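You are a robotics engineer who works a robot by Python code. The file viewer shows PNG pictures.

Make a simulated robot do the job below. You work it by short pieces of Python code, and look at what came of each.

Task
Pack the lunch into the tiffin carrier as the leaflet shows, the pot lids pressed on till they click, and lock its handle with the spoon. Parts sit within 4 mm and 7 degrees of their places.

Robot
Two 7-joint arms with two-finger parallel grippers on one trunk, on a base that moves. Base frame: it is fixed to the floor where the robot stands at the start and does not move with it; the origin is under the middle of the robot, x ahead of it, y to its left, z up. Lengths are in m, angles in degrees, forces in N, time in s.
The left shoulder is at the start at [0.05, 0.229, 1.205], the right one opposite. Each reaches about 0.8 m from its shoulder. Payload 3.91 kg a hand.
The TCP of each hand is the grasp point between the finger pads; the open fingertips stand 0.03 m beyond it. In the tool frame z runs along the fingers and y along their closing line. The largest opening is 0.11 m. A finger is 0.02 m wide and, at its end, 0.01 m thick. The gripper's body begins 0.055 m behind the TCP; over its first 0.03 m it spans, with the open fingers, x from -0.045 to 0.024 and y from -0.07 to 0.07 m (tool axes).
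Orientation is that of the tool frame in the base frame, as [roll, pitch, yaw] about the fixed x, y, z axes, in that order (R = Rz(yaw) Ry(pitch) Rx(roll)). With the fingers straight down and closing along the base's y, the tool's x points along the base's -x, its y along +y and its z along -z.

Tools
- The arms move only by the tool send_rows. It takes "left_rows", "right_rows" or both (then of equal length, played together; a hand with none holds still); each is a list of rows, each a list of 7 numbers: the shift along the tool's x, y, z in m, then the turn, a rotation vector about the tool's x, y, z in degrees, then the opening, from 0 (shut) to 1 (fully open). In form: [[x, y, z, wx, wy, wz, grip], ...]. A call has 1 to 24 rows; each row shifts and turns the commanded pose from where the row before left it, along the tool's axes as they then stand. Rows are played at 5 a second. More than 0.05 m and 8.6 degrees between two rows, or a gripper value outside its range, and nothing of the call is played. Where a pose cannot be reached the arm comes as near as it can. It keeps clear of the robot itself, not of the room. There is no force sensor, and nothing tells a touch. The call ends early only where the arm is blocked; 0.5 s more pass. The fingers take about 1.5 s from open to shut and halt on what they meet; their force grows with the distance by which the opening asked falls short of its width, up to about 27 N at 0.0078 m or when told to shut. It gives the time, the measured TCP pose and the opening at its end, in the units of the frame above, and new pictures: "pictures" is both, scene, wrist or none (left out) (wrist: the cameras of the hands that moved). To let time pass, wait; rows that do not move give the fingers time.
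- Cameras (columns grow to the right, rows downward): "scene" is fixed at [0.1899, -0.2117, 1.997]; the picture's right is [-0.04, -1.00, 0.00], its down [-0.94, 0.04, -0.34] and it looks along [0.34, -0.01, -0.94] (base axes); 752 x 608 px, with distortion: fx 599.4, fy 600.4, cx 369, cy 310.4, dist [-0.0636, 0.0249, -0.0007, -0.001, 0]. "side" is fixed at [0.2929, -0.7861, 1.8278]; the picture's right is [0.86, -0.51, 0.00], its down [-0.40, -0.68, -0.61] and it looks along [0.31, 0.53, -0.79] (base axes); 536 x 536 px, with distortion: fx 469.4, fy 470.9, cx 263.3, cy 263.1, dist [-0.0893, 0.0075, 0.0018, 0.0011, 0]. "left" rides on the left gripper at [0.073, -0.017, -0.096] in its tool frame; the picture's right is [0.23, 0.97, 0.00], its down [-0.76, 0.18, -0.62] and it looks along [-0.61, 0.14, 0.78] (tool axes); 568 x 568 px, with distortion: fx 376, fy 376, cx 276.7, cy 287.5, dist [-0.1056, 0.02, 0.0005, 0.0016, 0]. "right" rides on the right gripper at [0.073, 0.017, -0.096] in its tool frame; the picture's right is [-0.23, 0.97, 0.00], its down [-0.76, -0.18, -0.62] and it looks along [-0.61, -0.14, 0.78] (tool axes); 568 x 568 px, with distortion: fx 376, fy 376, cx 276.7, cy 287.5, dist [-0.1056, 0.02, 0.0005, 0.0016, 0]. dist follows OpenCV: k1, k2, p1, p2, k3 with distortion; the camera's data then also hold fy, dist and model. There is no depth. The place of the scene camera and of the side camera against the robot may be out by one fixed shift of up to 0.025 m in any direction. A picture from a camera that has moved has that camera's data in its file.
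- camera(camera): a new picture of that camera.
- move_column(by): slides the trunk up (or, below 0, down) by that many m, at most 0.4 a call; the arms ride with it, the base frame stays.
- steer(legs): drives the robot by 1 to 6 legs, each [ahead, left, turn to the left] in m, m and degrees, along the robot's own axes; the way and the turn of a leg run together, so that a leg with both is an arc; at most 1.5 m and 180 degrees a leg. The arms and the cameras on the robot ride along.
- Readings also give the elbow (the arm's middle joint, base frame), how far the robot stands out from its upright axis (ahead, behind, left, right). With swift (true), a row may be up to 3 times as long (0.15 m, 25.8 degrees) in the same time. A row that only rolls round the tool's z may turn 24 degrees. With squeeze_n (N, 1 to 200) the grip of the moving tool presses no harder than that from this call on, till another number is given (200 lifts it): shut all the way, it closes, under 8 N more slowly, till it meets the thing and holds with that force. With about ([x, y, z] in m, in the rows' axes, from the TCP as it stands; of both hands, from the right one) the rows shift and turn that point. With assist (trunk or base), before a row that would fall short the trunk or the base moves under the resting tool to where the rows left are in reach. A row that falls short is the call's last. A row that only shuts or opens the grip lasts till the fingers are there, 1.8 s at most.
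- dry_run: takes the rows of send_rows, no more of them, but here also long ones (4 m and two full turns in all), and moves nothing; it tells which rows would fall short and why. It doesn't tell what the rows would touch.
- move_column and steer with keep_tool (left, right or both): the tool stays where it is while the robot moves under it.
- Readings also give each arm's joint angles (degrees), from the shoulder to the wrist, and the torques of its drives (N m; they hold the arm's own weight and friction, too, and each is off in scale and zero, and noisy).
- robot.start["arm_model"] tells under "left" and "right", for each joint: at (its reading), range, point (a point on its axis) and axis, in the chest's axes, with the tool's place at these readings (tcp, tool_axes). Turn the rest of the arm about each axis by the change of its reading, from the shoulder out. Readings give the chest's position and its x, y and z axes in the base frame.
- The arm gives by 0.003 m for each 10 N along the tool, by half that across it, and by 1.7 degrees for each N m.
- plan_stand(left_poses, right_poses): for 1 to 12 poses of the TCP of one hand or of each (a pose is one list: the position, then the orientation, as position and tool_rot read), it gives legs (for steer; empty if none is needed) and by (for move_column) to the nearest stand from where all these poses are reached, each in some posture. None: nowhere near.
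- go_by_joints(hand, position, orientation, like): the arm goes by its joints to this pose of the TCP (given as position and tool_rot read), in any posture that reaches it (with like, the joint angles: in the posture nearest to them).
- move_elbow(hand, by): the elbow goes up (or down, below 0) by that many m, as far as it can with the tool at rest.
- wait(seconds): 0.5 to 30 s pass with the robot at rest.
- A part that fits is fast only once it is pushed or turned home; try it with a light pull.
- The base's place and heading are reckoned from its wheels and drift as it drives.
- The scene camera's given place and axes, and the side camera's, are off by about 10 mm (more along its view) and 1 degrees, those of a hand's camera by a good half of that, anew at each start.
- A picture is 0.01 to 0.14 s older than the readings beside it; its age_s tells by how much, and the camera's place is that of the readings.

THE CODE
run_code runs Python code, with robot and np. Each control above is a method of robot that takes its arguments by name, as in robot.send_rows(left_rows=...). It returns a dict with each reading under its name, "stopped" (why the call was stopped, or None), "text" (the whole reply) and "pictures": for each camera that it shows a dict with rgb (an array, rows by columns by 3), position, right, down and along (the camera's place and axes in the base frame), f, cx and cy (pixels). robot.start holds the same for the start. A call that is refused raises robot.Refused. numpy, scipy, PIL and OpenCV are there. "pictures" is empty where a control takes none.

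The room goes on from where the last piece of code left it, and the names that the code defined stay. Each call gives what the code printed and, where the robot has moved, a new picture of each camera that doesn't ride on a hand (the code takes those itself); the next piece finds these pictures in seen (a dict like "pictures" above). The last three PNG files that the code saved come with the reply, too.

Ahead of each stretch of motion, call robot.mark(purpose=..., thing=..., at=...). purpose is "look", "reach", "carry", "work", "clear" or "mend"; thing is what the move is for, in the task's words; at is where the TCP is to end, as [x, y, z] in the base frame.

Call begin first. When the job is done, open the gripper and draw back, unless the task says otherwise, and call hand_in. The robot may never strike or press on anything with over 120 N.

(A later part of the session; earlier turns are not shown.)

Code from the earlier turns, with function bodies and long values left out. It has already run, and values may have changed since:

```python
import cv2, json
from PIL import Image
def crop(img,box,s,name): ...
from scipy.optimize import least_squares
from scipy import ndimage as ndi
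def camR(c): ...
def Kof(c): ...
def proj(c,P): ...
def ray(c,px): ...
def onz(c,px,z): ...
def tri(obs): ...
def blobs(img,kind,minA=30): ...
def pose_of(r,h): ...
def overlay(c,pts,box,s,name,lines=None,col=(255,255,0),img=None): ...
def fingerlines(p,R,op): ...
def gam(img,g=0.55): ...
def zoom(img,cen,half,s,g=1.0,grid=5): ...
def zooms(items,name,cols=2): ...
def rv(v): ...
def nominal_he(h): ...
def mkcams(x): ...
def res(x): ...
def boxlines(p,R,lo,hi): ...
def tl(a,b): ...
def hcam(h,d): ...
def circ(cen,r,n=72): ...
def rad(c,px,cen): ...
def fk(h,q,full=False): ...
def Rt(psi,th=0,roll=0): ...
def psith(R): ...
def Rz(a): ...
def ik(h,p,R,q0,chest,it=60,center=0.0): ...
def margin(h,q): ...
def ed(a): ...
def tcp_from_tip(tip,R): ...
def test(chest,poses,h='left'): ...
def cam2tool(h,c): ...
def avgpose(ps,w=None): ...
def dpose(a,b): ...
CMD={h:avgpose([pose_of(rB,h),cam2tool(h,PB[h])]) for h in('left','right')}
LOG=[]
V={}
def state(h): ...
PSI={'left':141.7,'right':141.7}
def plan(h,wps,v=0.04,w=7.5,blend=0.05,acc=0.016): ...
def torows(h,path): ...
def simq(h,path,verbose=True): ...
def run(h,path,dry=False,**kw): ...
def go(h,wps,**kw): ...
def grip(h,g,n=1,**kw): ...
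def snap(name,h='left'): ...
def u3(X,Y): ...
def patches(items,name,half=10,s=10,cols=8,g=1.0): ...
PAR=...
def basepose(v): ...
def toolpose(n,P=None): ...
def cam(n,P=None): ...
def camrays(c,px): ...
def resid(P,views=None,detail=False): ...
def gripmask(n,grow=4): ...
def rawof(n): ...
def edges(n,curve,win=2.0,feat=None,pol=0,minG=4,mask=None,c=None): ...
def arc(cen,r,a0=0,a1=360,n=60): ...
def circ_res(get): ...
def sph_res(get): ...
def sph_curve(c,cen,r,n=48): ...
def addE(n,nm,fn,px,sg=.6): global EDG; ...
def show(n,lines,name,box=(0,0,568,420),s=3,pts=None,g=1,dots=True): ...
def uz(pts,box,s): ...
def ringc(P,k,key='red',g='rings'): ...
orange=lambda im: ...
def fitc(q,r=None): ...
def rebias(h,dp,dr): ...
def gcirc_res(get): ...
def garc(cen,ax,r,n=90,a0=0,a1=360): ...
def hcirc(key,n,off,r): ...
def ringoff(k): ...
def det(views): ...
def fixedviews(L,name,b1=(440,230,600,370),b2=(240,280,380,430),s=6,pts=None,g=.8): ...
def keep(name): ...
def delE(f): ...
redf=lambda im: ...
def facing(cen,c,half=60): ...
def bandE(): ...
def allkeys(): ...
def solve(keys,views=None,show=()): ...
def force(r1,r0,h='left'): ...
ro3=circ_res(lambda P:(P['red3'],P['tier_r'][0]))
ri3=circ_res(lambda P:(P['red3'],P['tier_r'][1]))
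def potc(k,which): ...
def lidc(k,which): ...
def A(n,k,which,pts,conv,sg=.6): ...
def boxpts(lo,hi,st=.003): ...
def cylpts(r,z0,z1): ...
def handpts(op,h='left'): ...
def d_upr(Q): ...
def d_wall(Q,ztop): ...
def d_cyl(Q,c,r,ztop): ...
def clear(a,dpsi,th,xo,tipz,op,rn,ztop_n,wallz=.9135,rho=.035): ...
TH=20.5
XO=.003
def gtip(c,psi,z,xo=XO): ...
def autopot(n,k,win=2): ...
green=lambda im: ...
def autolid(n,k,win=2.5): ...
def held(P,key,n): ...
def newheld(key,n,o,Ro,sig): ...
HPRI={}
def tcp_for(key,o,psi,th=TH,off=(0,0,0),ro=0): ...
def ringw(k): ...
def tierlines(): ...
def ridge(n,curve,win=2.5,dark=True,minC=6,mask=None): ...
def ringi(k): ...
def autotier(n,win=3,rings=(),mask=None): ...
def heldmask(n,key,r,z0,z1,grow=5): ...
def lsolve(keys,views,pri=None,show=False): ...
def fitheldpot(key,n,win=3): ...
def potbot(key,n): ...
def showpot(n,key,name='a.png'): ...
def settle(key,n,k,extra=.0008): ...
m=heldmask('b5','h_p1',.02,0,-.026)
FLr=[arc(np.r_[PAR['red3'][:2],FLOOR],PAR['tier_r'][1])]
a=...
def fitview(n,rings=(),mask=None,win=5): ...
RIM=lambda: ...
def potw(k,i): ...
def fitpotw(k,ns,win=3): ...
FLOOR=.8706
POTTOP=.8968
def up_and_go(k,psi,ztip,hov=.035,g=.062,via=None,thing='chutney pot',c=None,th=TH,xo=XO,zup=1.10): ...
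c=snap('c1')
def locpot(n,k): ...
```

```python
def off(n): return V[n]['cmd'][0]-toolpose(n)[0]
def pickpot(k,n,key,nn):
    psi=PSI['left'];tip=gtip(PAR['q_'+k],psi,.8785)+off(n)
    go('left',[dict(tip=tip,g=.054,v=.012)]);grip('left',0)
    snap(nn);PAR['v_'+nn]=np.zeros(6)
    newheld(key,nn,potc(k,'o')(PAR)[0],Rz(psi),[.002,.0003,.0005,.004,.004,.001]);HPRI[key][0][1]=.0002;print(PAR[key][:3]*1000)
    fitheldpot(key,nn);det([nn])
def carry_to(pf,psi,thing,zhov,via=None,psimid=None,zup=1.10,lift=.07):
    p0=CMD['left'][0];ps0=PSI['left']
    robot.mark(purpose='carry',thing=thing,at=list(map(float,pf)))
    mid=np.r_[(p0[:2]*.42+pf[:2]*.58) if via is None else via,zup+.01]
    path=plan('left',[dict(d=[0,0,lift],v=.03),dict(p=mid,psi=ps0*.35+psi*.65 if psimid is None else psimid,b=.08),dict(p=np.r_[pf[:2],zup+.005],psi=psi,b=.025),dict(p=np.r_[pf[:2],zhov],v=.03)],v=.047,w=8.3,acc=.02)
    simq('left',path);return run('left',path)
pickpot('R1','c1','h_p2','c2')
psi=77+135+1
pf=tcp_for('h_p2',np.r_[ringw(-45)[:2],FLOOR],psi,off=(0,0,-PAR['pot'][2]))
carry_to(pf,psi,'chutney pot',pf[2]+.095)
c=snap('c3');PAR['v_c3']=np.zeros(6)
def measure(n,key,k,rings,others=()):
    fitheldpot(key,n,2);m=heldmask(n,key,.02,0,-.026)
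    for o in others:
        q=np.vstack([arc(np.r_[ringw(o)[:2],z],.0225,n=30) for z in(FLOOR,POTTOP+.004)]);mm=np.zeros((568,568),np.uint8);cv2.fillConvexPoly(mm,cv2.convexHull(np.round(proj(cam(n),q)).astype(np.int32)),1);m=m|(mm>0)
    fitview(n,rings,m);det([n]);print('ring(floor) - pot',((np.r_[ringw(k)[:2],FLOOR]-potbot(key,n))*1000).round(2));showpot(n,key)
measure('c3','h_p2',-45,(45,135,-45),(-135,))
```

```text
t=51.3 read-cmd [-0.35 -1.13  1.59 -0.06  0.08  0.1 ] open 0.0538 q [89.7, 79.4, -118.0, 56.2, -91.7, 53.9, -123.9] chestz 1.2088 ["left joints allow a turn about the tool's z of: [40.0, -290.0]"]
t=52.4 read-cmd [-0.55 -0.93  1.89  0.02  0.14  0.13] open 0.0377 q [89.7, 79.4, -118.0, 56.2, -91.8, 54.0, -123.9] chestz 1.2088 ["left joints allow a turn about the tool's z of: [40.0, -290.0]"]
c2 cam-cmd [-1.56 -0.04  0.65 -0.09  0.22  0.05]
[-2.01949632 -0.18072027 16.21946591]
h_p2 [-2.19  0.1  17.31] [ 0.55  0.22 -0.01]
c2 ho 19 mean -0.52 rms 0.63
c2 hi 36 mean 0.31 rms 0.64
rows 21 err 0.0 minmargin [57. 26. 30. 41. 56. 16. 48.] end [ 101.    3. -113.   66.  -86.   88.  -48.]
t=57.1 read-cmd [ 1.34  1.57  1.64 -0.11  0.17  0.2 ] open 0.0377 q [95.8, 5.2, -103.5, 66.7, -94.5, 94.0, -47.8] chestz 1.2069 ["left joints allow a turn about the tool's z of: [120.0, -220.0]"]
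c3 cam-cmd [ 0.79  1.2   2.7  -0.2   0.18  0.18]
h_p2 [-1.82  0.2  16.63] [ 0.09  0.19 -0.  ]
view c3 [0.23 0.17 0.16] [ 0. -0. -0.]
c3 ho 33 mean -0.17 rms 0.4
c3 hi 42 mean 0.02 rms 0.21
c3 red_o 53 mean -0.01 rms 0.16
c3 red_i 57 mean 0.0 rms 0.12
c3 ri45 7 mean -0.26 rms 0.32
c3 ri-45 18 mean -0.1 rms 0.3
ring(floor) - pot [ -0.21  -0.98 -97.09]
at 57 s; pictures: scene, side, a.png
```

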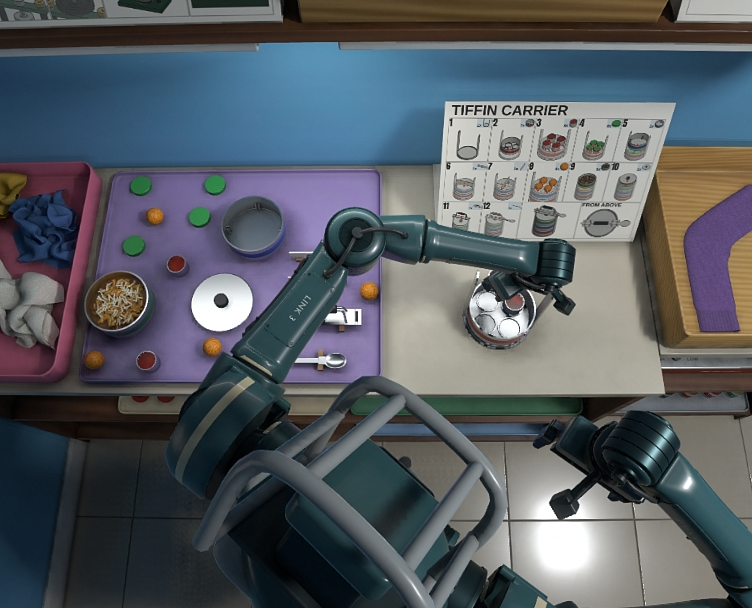

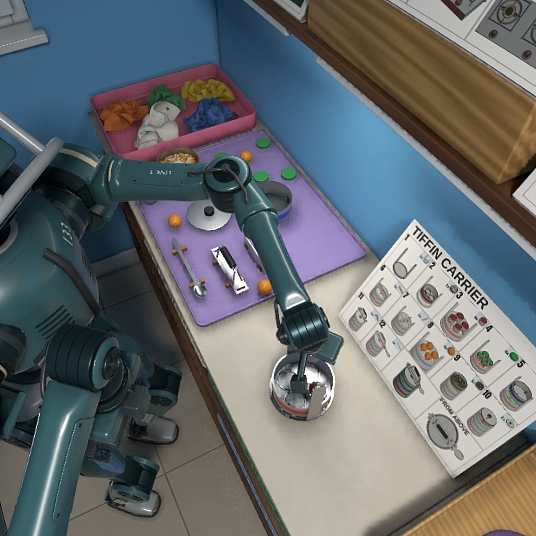

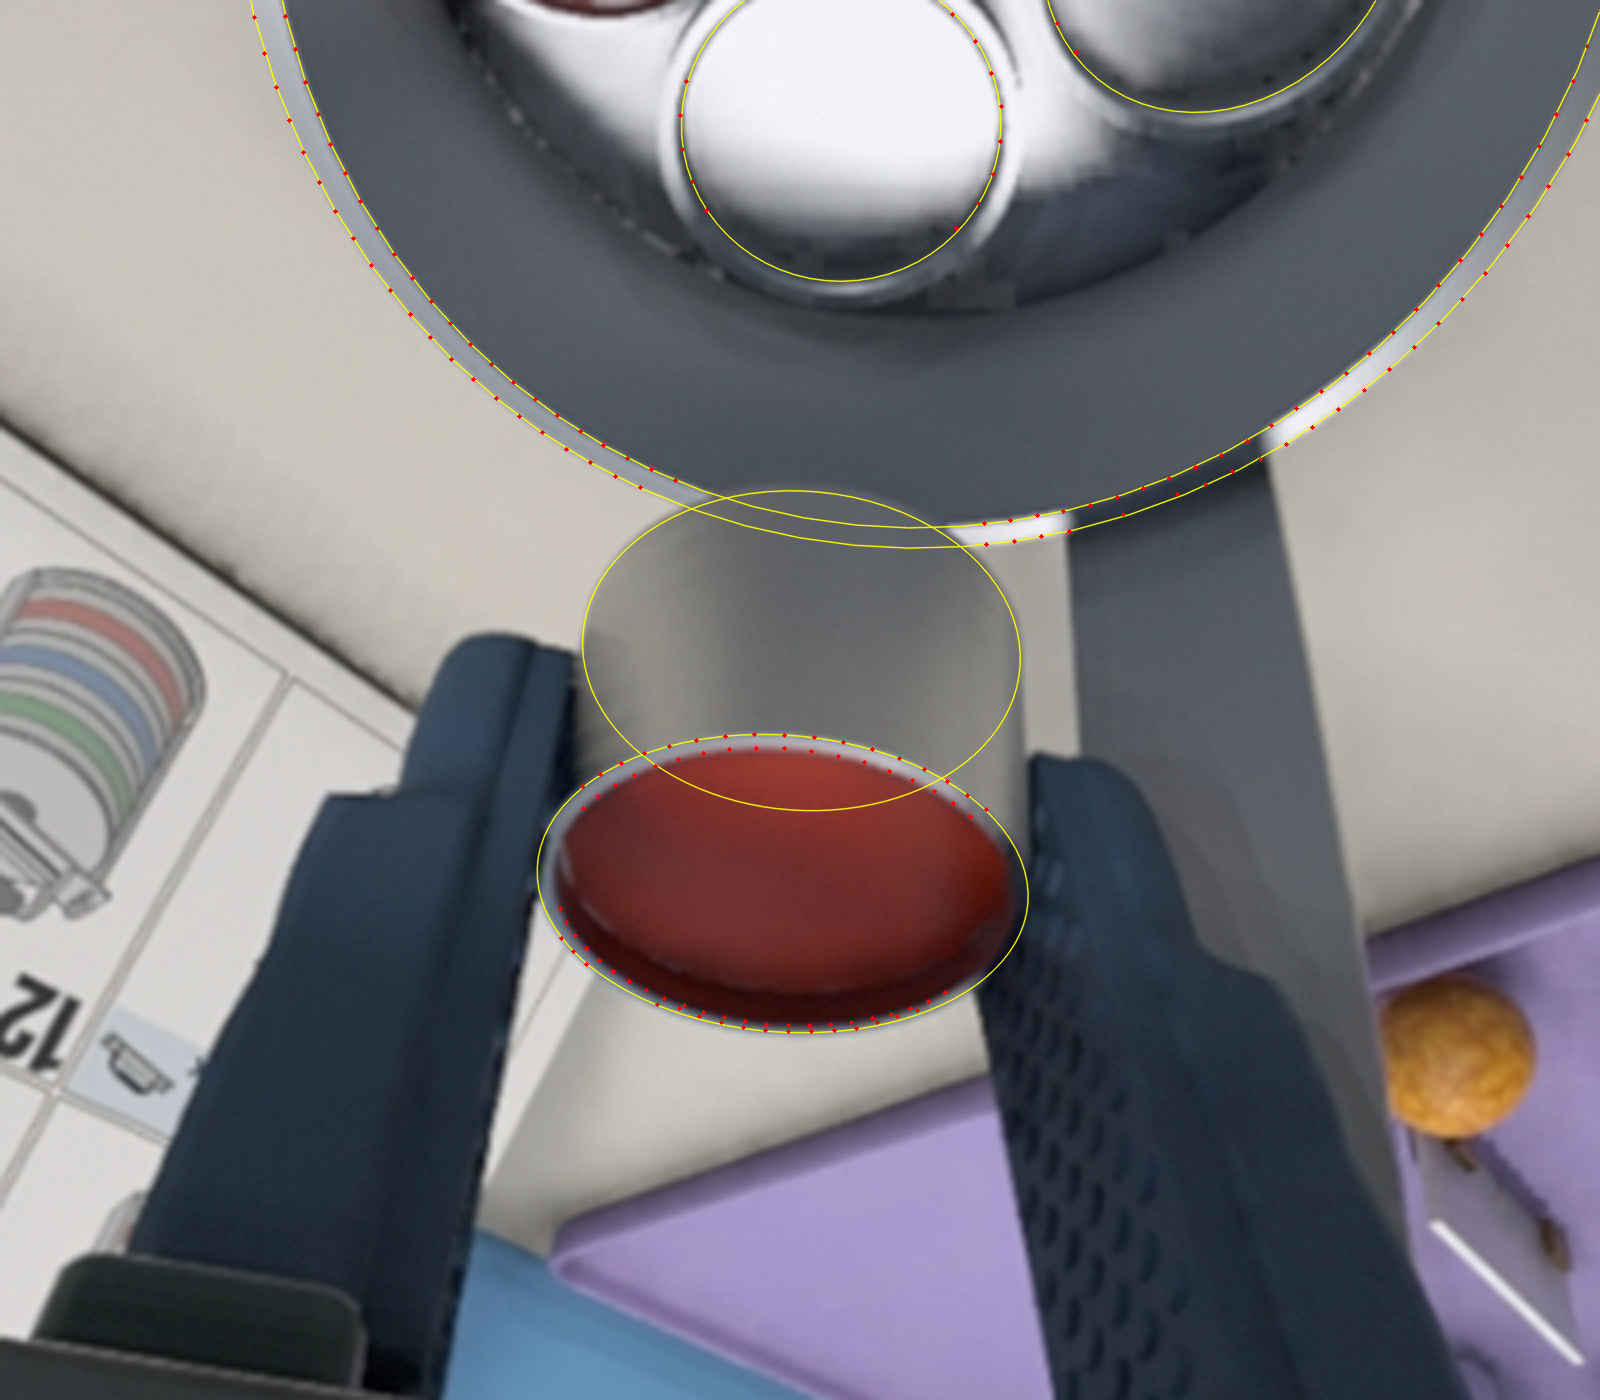

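```python
def lower(key,n,k,h=.013):
    d=np.r_[ringw(k)[:2],FLOOR+h]-potbot(key,n)
    go('left',[dict(d=d*[1,1,.25],v=.016,b=.005),dict(d=d*[0,0,.75],v=.016)]);print('F',force(LOG[-1][2],LOG[-2][2]))
lower('h_p2','c3',-45)
snap('c4');measure('c4','h_p2',-45,(45,135),(-135,))
e=np.r_[ringw(-45)[:2],FLOOR]-potbot('h_p2','c4')
if np.abs(e[:2]).max()<.002:
    settle('h_p2','c4',-45,.0005);snap('c5');measure('c5','h_p2',-45,(45,135),(-135,))
```

```text
t=58.8 read-cmd [ 1.15 -1.65  1.23 -0.11  0.17  0.2 ] open 0.0377 q [87.5, 2.5, -107.5, 61.9, -99.1, 86.9, -46.9] chestz 1.2069 ["left joints allow a turn about the tool's z of: [120.0, -220.0]"]
F [0.2 0.6 0.5]
c4 cam-cmd [ 0.98 -1.02  1.94 -0.14  0.35  0.21]
h_p2 [-1.72  0.14 16.33] [ 0.16  0.1  -0.  ]
view c4 [-0. -0. -0.] [ 0.  0. -0.]
c4 ho 29 mean -0.09 rms 0.77
c4 hi 42 mean -0.04 rms 0.2
c4 red_o 51 mean -0.0 rms 0.36
c4 red_i 52 mean 0.06 rms 0.43
ring(floor) - pot [  0.36   2.14 -12.68]
at 59 s; pictures: scene, side, a.png
```

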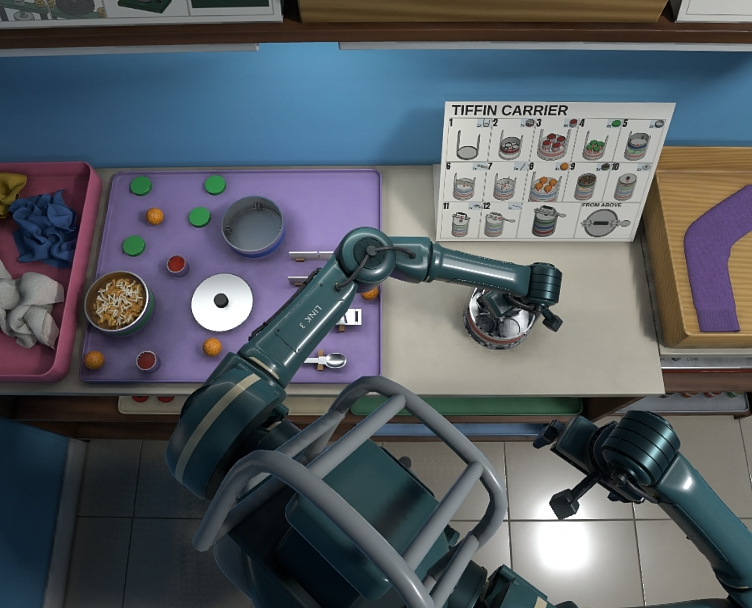

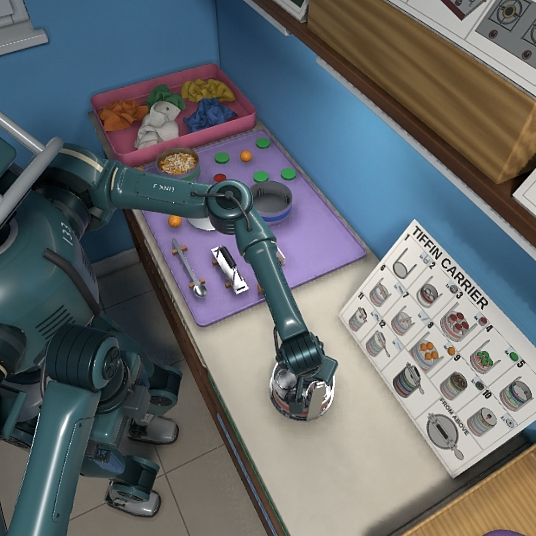

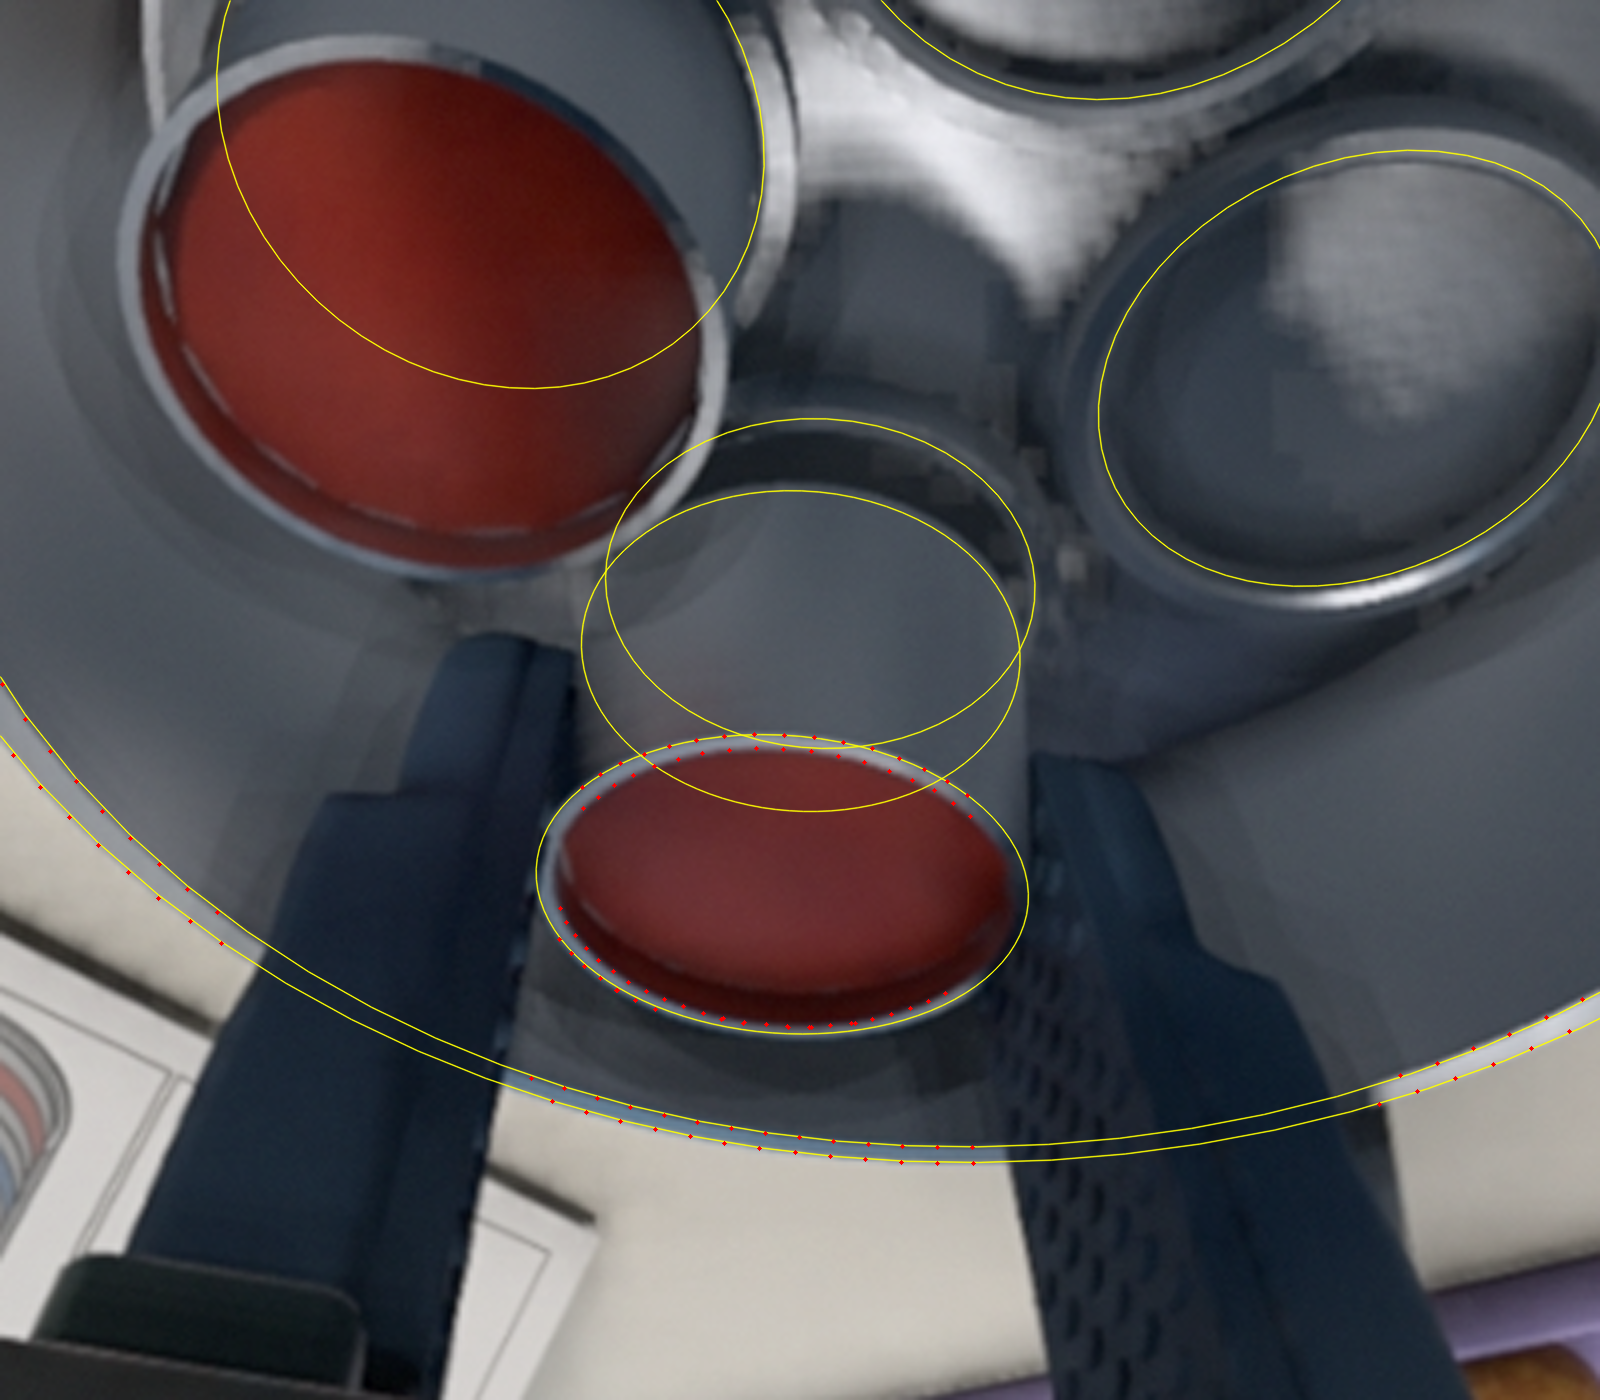

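```python
_ls=least_squares
def least_squares(f,x0,**kw):
    x0=np.asarray(x0,float);s=_ls(lambda d:f(x0+d),np.zeros_like(x0),**kw);s.x=s.x+x0;return s
measure('c4','h_p2',-45,(45,135),(-135,))
d=np.r_[ringw(-45)[:2],FLOOR+.0055]-potbot('h_p2','c4')
go('left',[dict(d=d,v=.005)])
snap('c5');measure('c5','h_p2',-45,(45,135),(-135,))
```

```text
h_p2 [-1.61  0.19 16.01] [-0.01 -0.08  0.  ]
view c4 [-0.49 -0.13  0.15] [-0.    0.01 -0.  ]
c4 ho 34 mean 0.3 rms 0.36
c4 hi 42 mean -0.24 rms 0.3
c4 red_o 52 mean -0.04 rms 0.14
c4 red_i 54 mean 0.04 rms 0.12
ring(floor) - pot [  1.03   2.23 -13.1 ]
t=59.7 read-cmd [ 0.72 -1.28  2.43 -0.11  0.17  0.1 ] open 0.0377 q [86.8, 2.7, -107.9, 61.8, -99.5, 86.1, -46.9] chestz 1.2069 ["left joints allow a turn about the tool's z of: [120.0, -220.0]"]
c5 cam-cmd [ 1.68 -1.8   1.34 -0.13  0.28  0.09]
h_p2 [-1.59  0.17 15.9 ] [-0.02 -0.12  0.  ]
view c5 [-0.41 -0.35 -0.11] [-0.01  0.01  0.  ]
c5 ho 35 mean 0.18 rms 0.21
c5 hi 42 mean -0.09 rms 0.16
c5 red_o 50 mean -0.05 rms 0.14
c5 red_i 51 mean 0.06 rms 0.13
ring(floor) - pot [-0.16  0.41 -5.53]
at 60 s; pictures: scene, side, a.png
```

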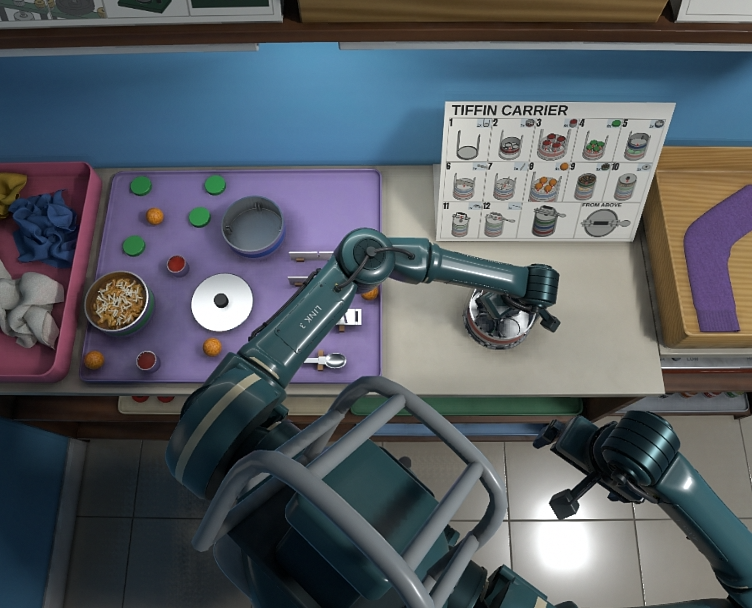

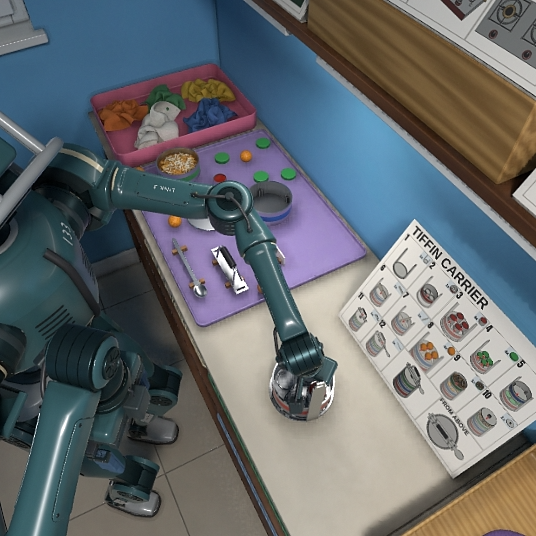

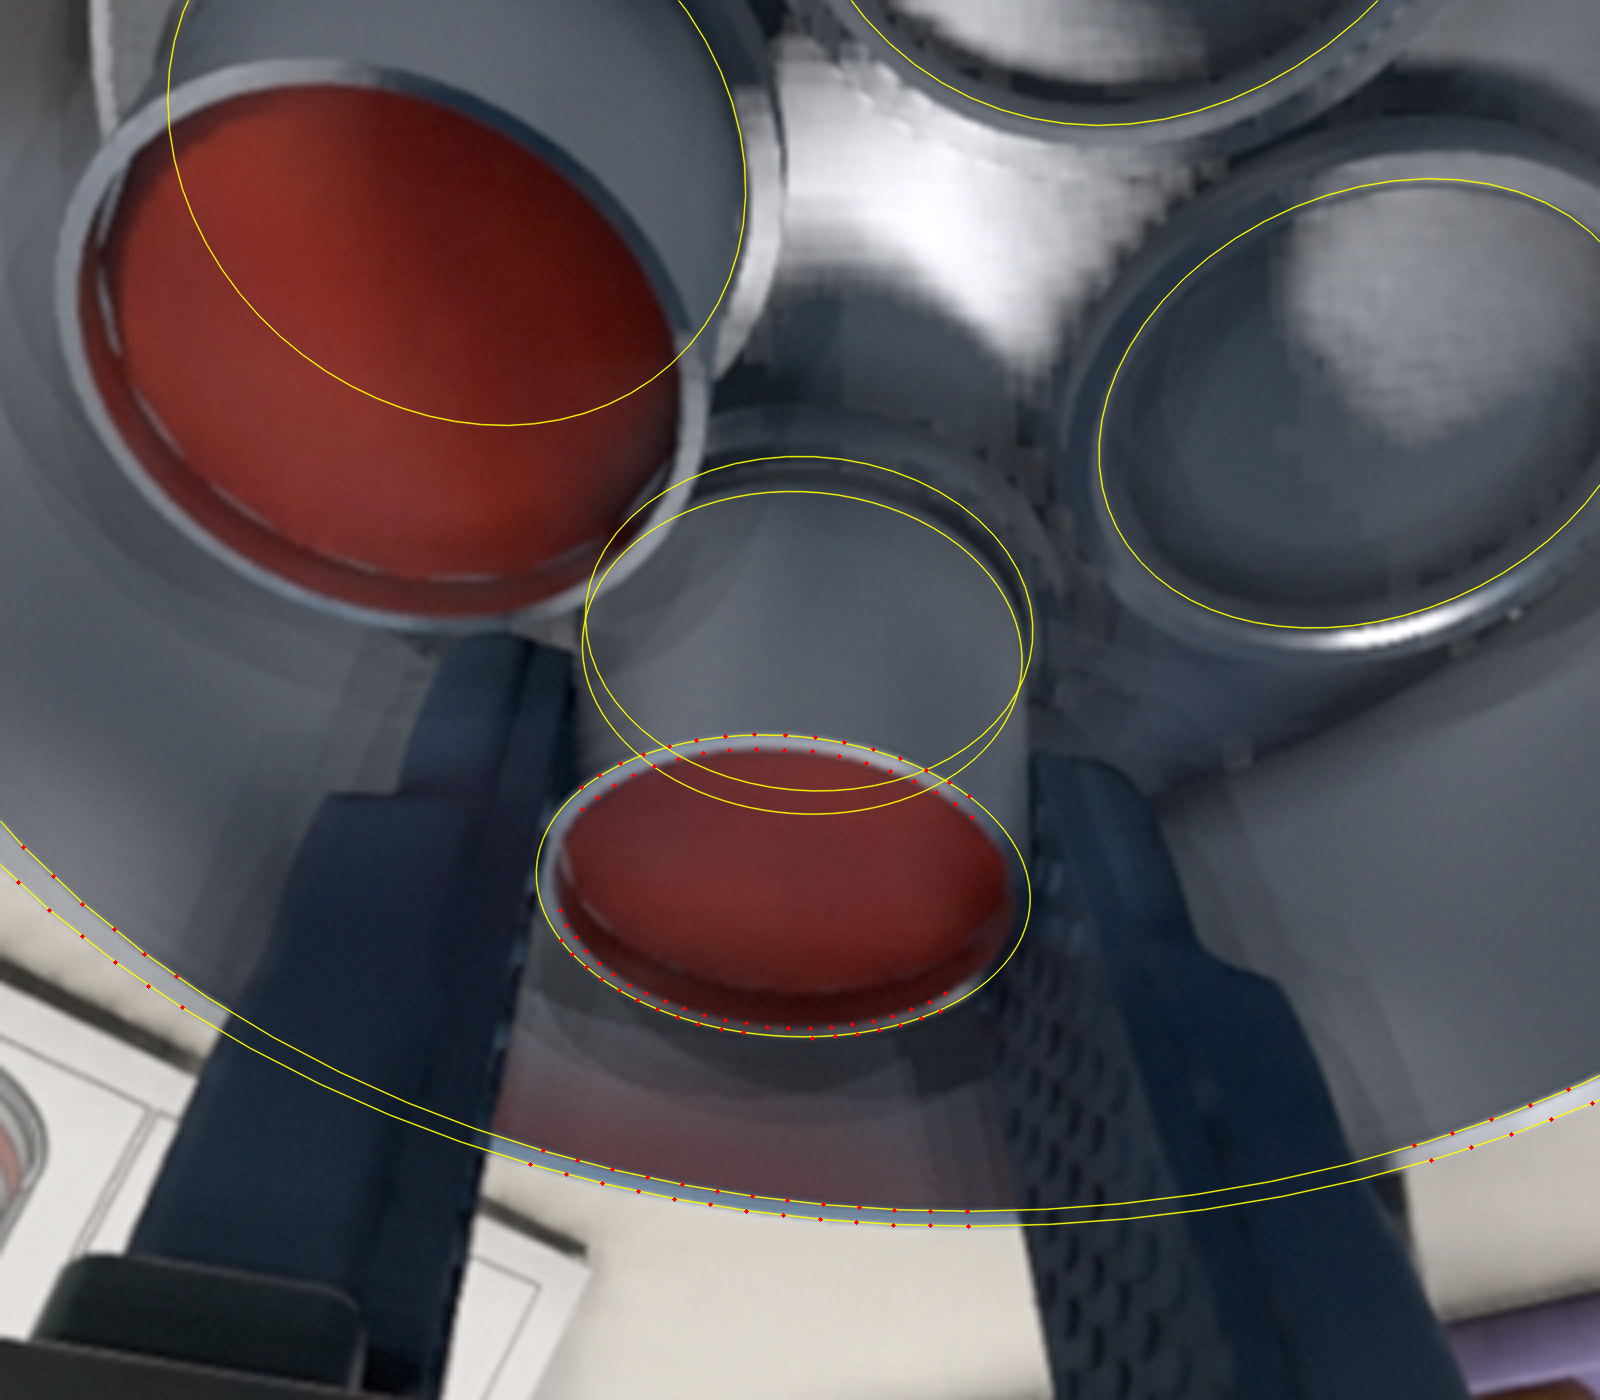

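```python
def settle(key,n,k,extra=.001):
    d=np.r_[ringw(k)[:2],FLOOR-extra]-potbot(key,n)
    go('left',[dict(d=d,v=.004)]);print('F',force(LOG[-1][2],LOG[-2][2]))
settle('h_p2','c5',-45)
snap('c6');measure('c6','h_p2',-45,(45,135),(-135,))
PAR['pw_-45']=held(PAR,'h_p2','c6')[0];fitpotw(-135,['c4','c5','c6'])
```

```text
t=60.4 read-cmd [ 3.59 -0.79  0.76 -0.05  0.08  0.3 ] open 0.0377 q [86.2, 2.6, -108.2, 61.3, -99.8, 85.7, -47.0] chestz 1.2069 ["left joints allow a turn about the tool's z of: [120.0, -220.0]"]
F [0.2 0.9 1.9]
c6 cam-cmd [ 2.46 -1.47  2.43 -0.04  0.25  0.19]
h_p2 [-1.57  0.17 15.89] [-0.02 -0.09  0.  ]
view c6 [-0.54 -0.3   1.1 ] [-0.    0.02 -0.  ]
c6 ho 26 mean 0.14 rms 0.17
c6 hi 42 mean -0.05 rms 0.13
c6 red_o 40 mean -0.03 rms 0.18
c6 red_i 50 mean 0.02 rms 0.11
ring(floor) - pot [-1.07 -0.36 -0.02]
pot -135 [ 0.5865 -0.5116  0.8954] off ring [ 0.67 -0.82]
at 60 s; pictures: scene, side, a.png
```

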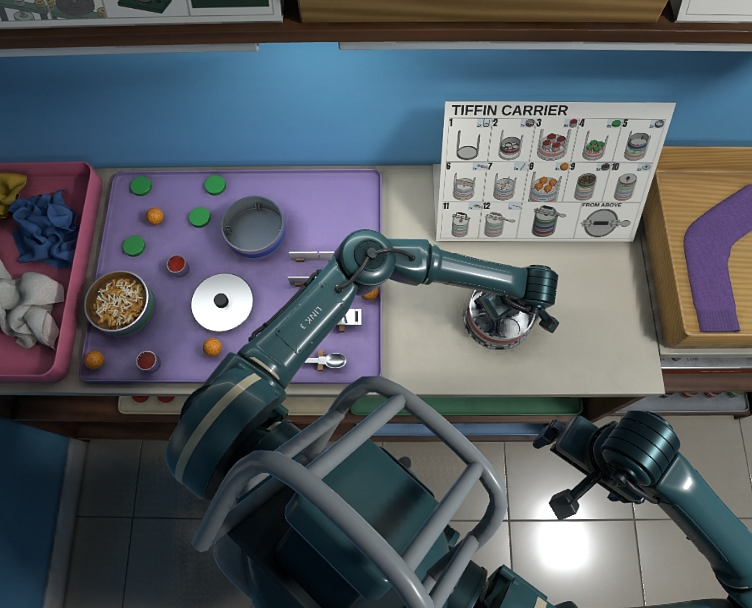

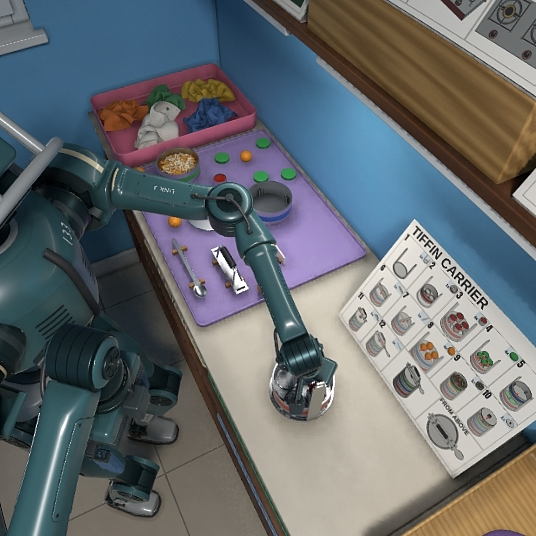

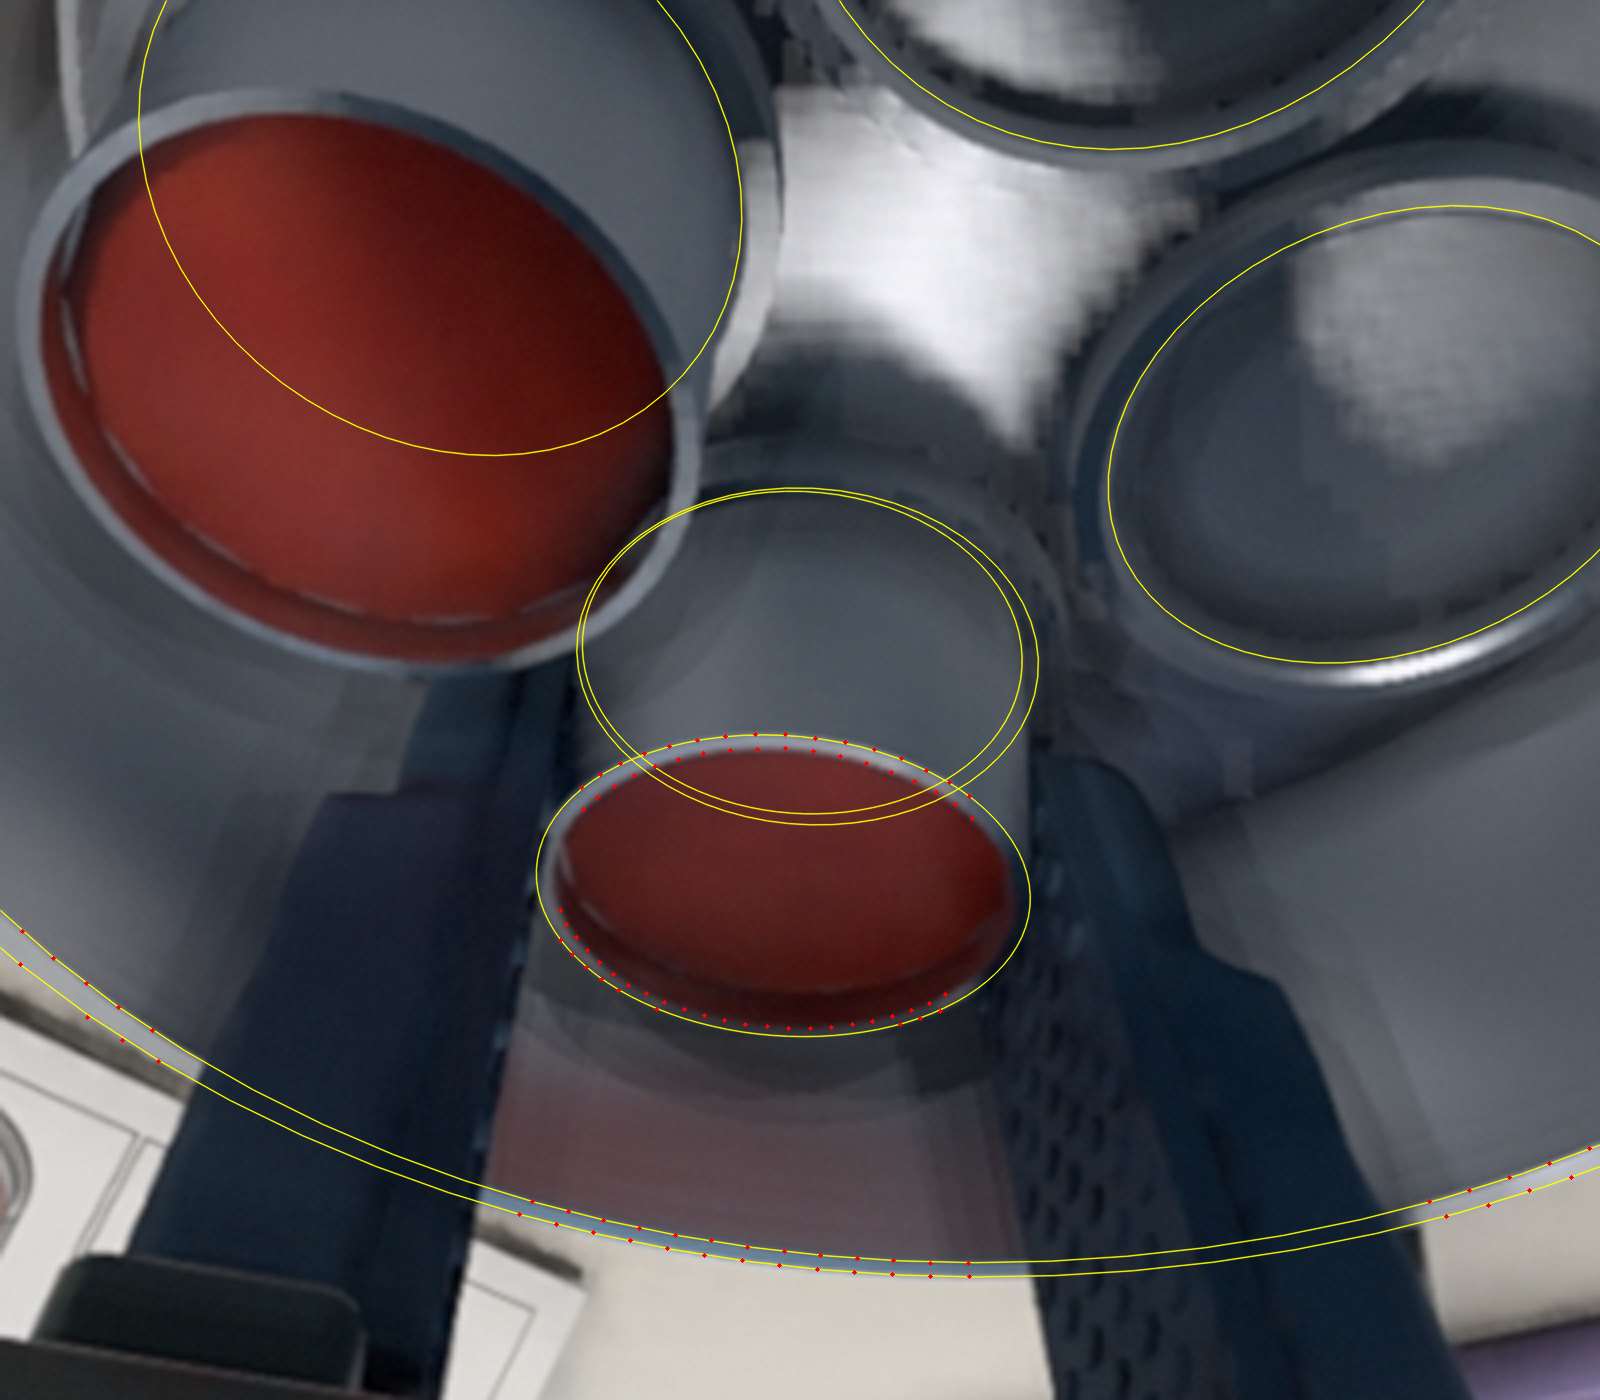

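```python
def up_and_go(k,psi,ztip,hov=.035,g=.062,via=None,thing='chutney pot',c=None,th=TH,xo=XO,zup=1.095,psimid=None):
    tip=gtip(PAR['q_'+k] if c is None else c,psi,ztip,xo)
    p0=CMD['left'][0];pe=tcp_from_tip(tip,Rt(psi,th));ps0=PSI['left']
    mid=np.r_[(p0[:2]*.6+pe[:2]*.4) if via is None else via,zup+.01]
    rest=[dict(p=mid,psi=ps0*.6+psi*.4 if psimid is None else psimid,g=g,b=.08),dict(p=pe+[0,0,hov+.055],psi=psi,th=th,b=.045),dict(p=pe+[0,0,hov],v=.025)]
    up=[dict(p=np.r_[p0[:2],p0[2]+.03],v=.022),dict(p=np.r_[p0[:2],zup],v=.04,b=.018)]
    path=plan('left',up+rest,v=.047,w=8.3,acc=.02)
    if len(path)>24:
        go('left',up,v=.047,acc=.02);path=plan('left',rest,v=.047,w=8.3,acc=.02)
    robot.mark(purpose='reach',thing=thing,at=list(map(float,pe)))
    simq('left',path);return run('left',path)
def release(thing,g):
    robot.mark(purpose='clear',thing=thing,at=list(map(float,CMD['left'][0]*[1,1,0]+[0,0,1.095])));grip('left',g)
release('chutney pot',.0445)
up_and_go('R3',285,.878)
snap('d1');locpot('d1','R3')
show('d1',[arc(*potc('R3',w)(PAR)) for w in'oib']+[arc(*lidc(k,'t')(PAR)) for k in('G4','G3')],'a.png',s=2)
```

```text
t=61.0 read-cmd [ 2.39  0.01  0.16 -0.05  0.08  0.3 ] open 0.0444 q [86.1, 2.5, -108.3, 61.2, -99.9, 85.6, -47.0] chestz 1.2069 ["left joints allow a turn about the tool's z of: [120.0, -220.0]"]
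rows 21 err 0.0 minmargin [ 40.  26.  17.  27.  50.   3. 122.] end [ 123.  106. -130.   98. -113.   99.  -41.]
t=65.7 read-cmd [ 0.48  2.41 -0.6   0.27  0.17  0.04] open 0.0621 q [109.2, 103.3, -120.7, 97.6, -109.3, 94.9, -39.8] chestz 1.2068 ["left joints allow a turn about the tool's z of: [130.0, -210.0]"]
d1 cam-cmd [ 0.74  1.82 -1.68  0.14  0.31  0.11]
R3 [0.6951 0.172 ] moved [-1.7  1.5]
d1 R3i 36 mean -0.31 rms 0.33
at 66 s; pictures: scene, side, a.png
```

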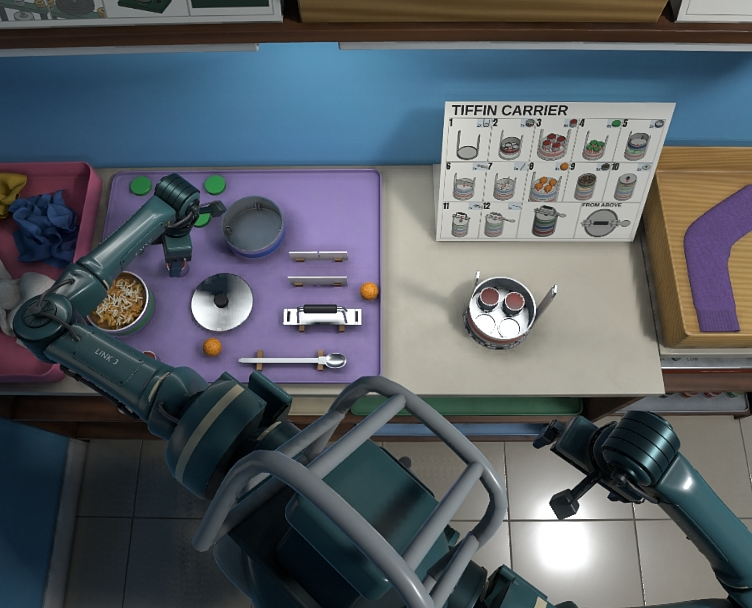

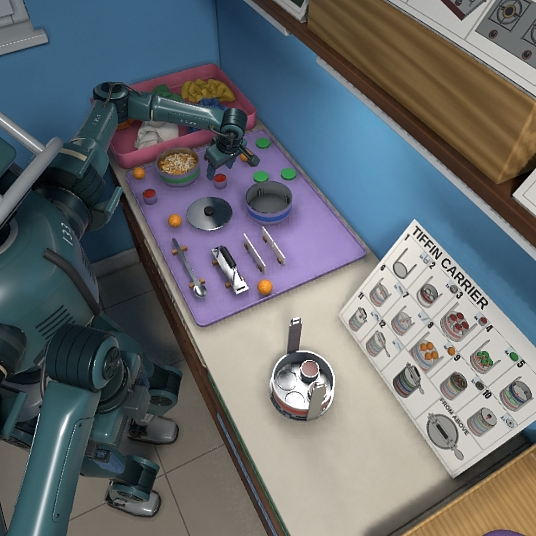

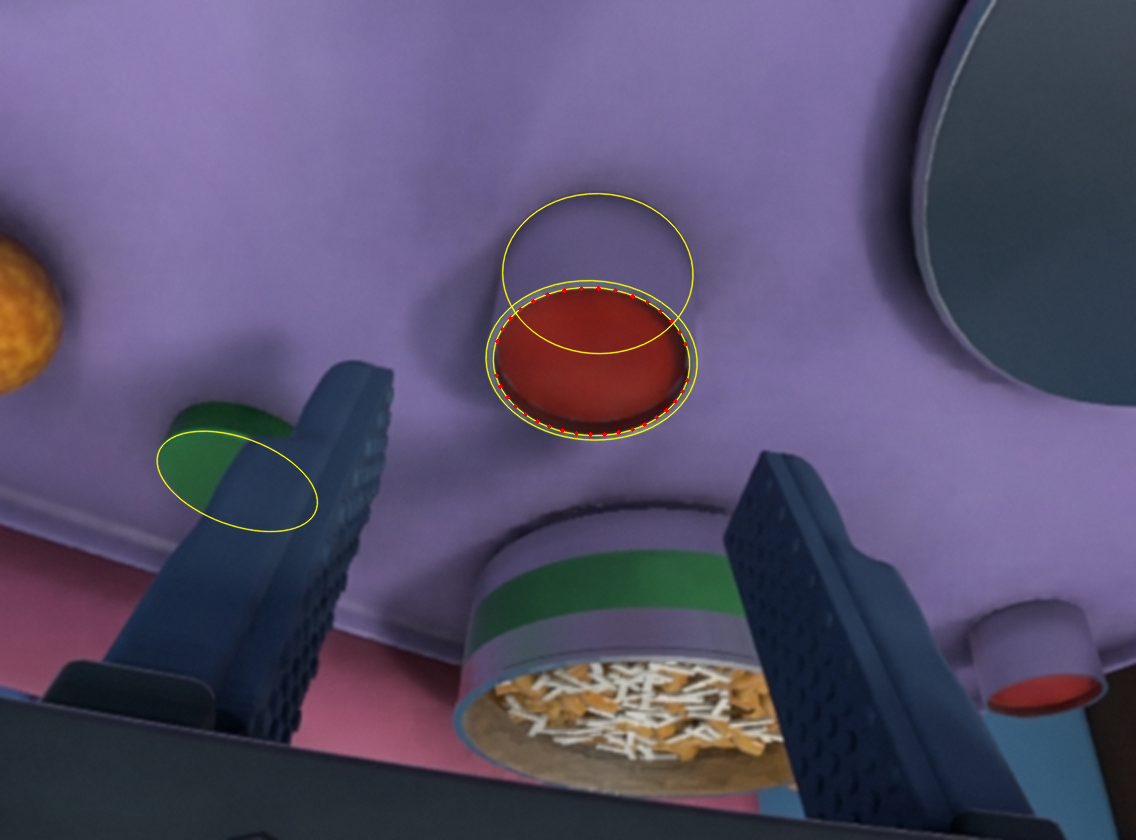

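```python
pickpot('R3','d1','h_p3','d2')
psi=77+225-1
pf=tcp_for('h_p3',np.r_[ringw(45)[:2],FLOOR],psi,off=(0,0,-PAR['pot'][2]))
carry_to(pf,psi,'chutney pot',pf[2]+.095,via=[.66,-.22],zup=1.095)
snap('d3');PAR['v_d3']=np.zeros(6);measure('d3','h_p3',45,(45,135),(-135,-45))
```

```text
t=66.7 read-cmd [-0.24  0.93  0.64 -0.27  0.22  0.1 ] open 0.0537 q [106.4, 101.8, -125.0, 96.4, -108.3, 87.8, -37.8] chestz 1.2068 ["left joints allow a turn about the tool's z of: [130.0, -210.0]"]
t=67.7 read-cmd [ 0.26  0.93  0.64 -0.27  0.22  0.1 ] open 0.0377 q [106.3, 101.7, -124.9, 96.3, -108.3, 87.7, -37.9] chestz 1.2068 ["left joints allow a turn about the tool's z of: [130.0, -210.0]"]
d2 cam-cmd [-0.05  1.36  0.8  -0.25  0.31  0.15]
[-1.86736615 -0.56745316 18.06787807]
h_p3 [-2.4  0.2 18.7] [ 0.2   0.37 -0.  ]
d2 ho 29 mean -0.54 rms 0.71
d2 hi 42 mean 0.31 rms 0.52
rows 20 err 0.0 minmargin [ 55.  22.  26.  37.  55.   6. 133.] end [ 101.   -1. -120.   51.  -53.   94.   24.]
t=72.2 read-cmd [ 0.85 -2.49 -0.79 -0.17 -0.1  -0.2 ] open 0.0377 q [96.3, 0.7, -109.5, 50.6, -63.5, 97.5, 26.1] chestz 1.2087 ["left joints allow a turn about the tool's z of: [200.0, -150.0]"]
d3 cam-cmd [-0.15 -1.58 -1.55 -0.29 -0.01 -0.14]
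h_p3 [-2.14  0.39 17.91] [-0.03  0.05  0.  ]
view d3 [ 0.03 -0.37  0.44] [-0.01  0.   -0.  ]
d3 ho 27 mean -0.17 rms 0.41
d3 hi 42 mean 0.15 rms 0.25
d3 red_o 52 mean -0.13 rms 0.2
d3 red_i 51 mean 0.1 rms 0.19
ring(floor) - pot [ -0.25   2.3  -95.28]
at 72 s; pictures: scene, side, a.png
```

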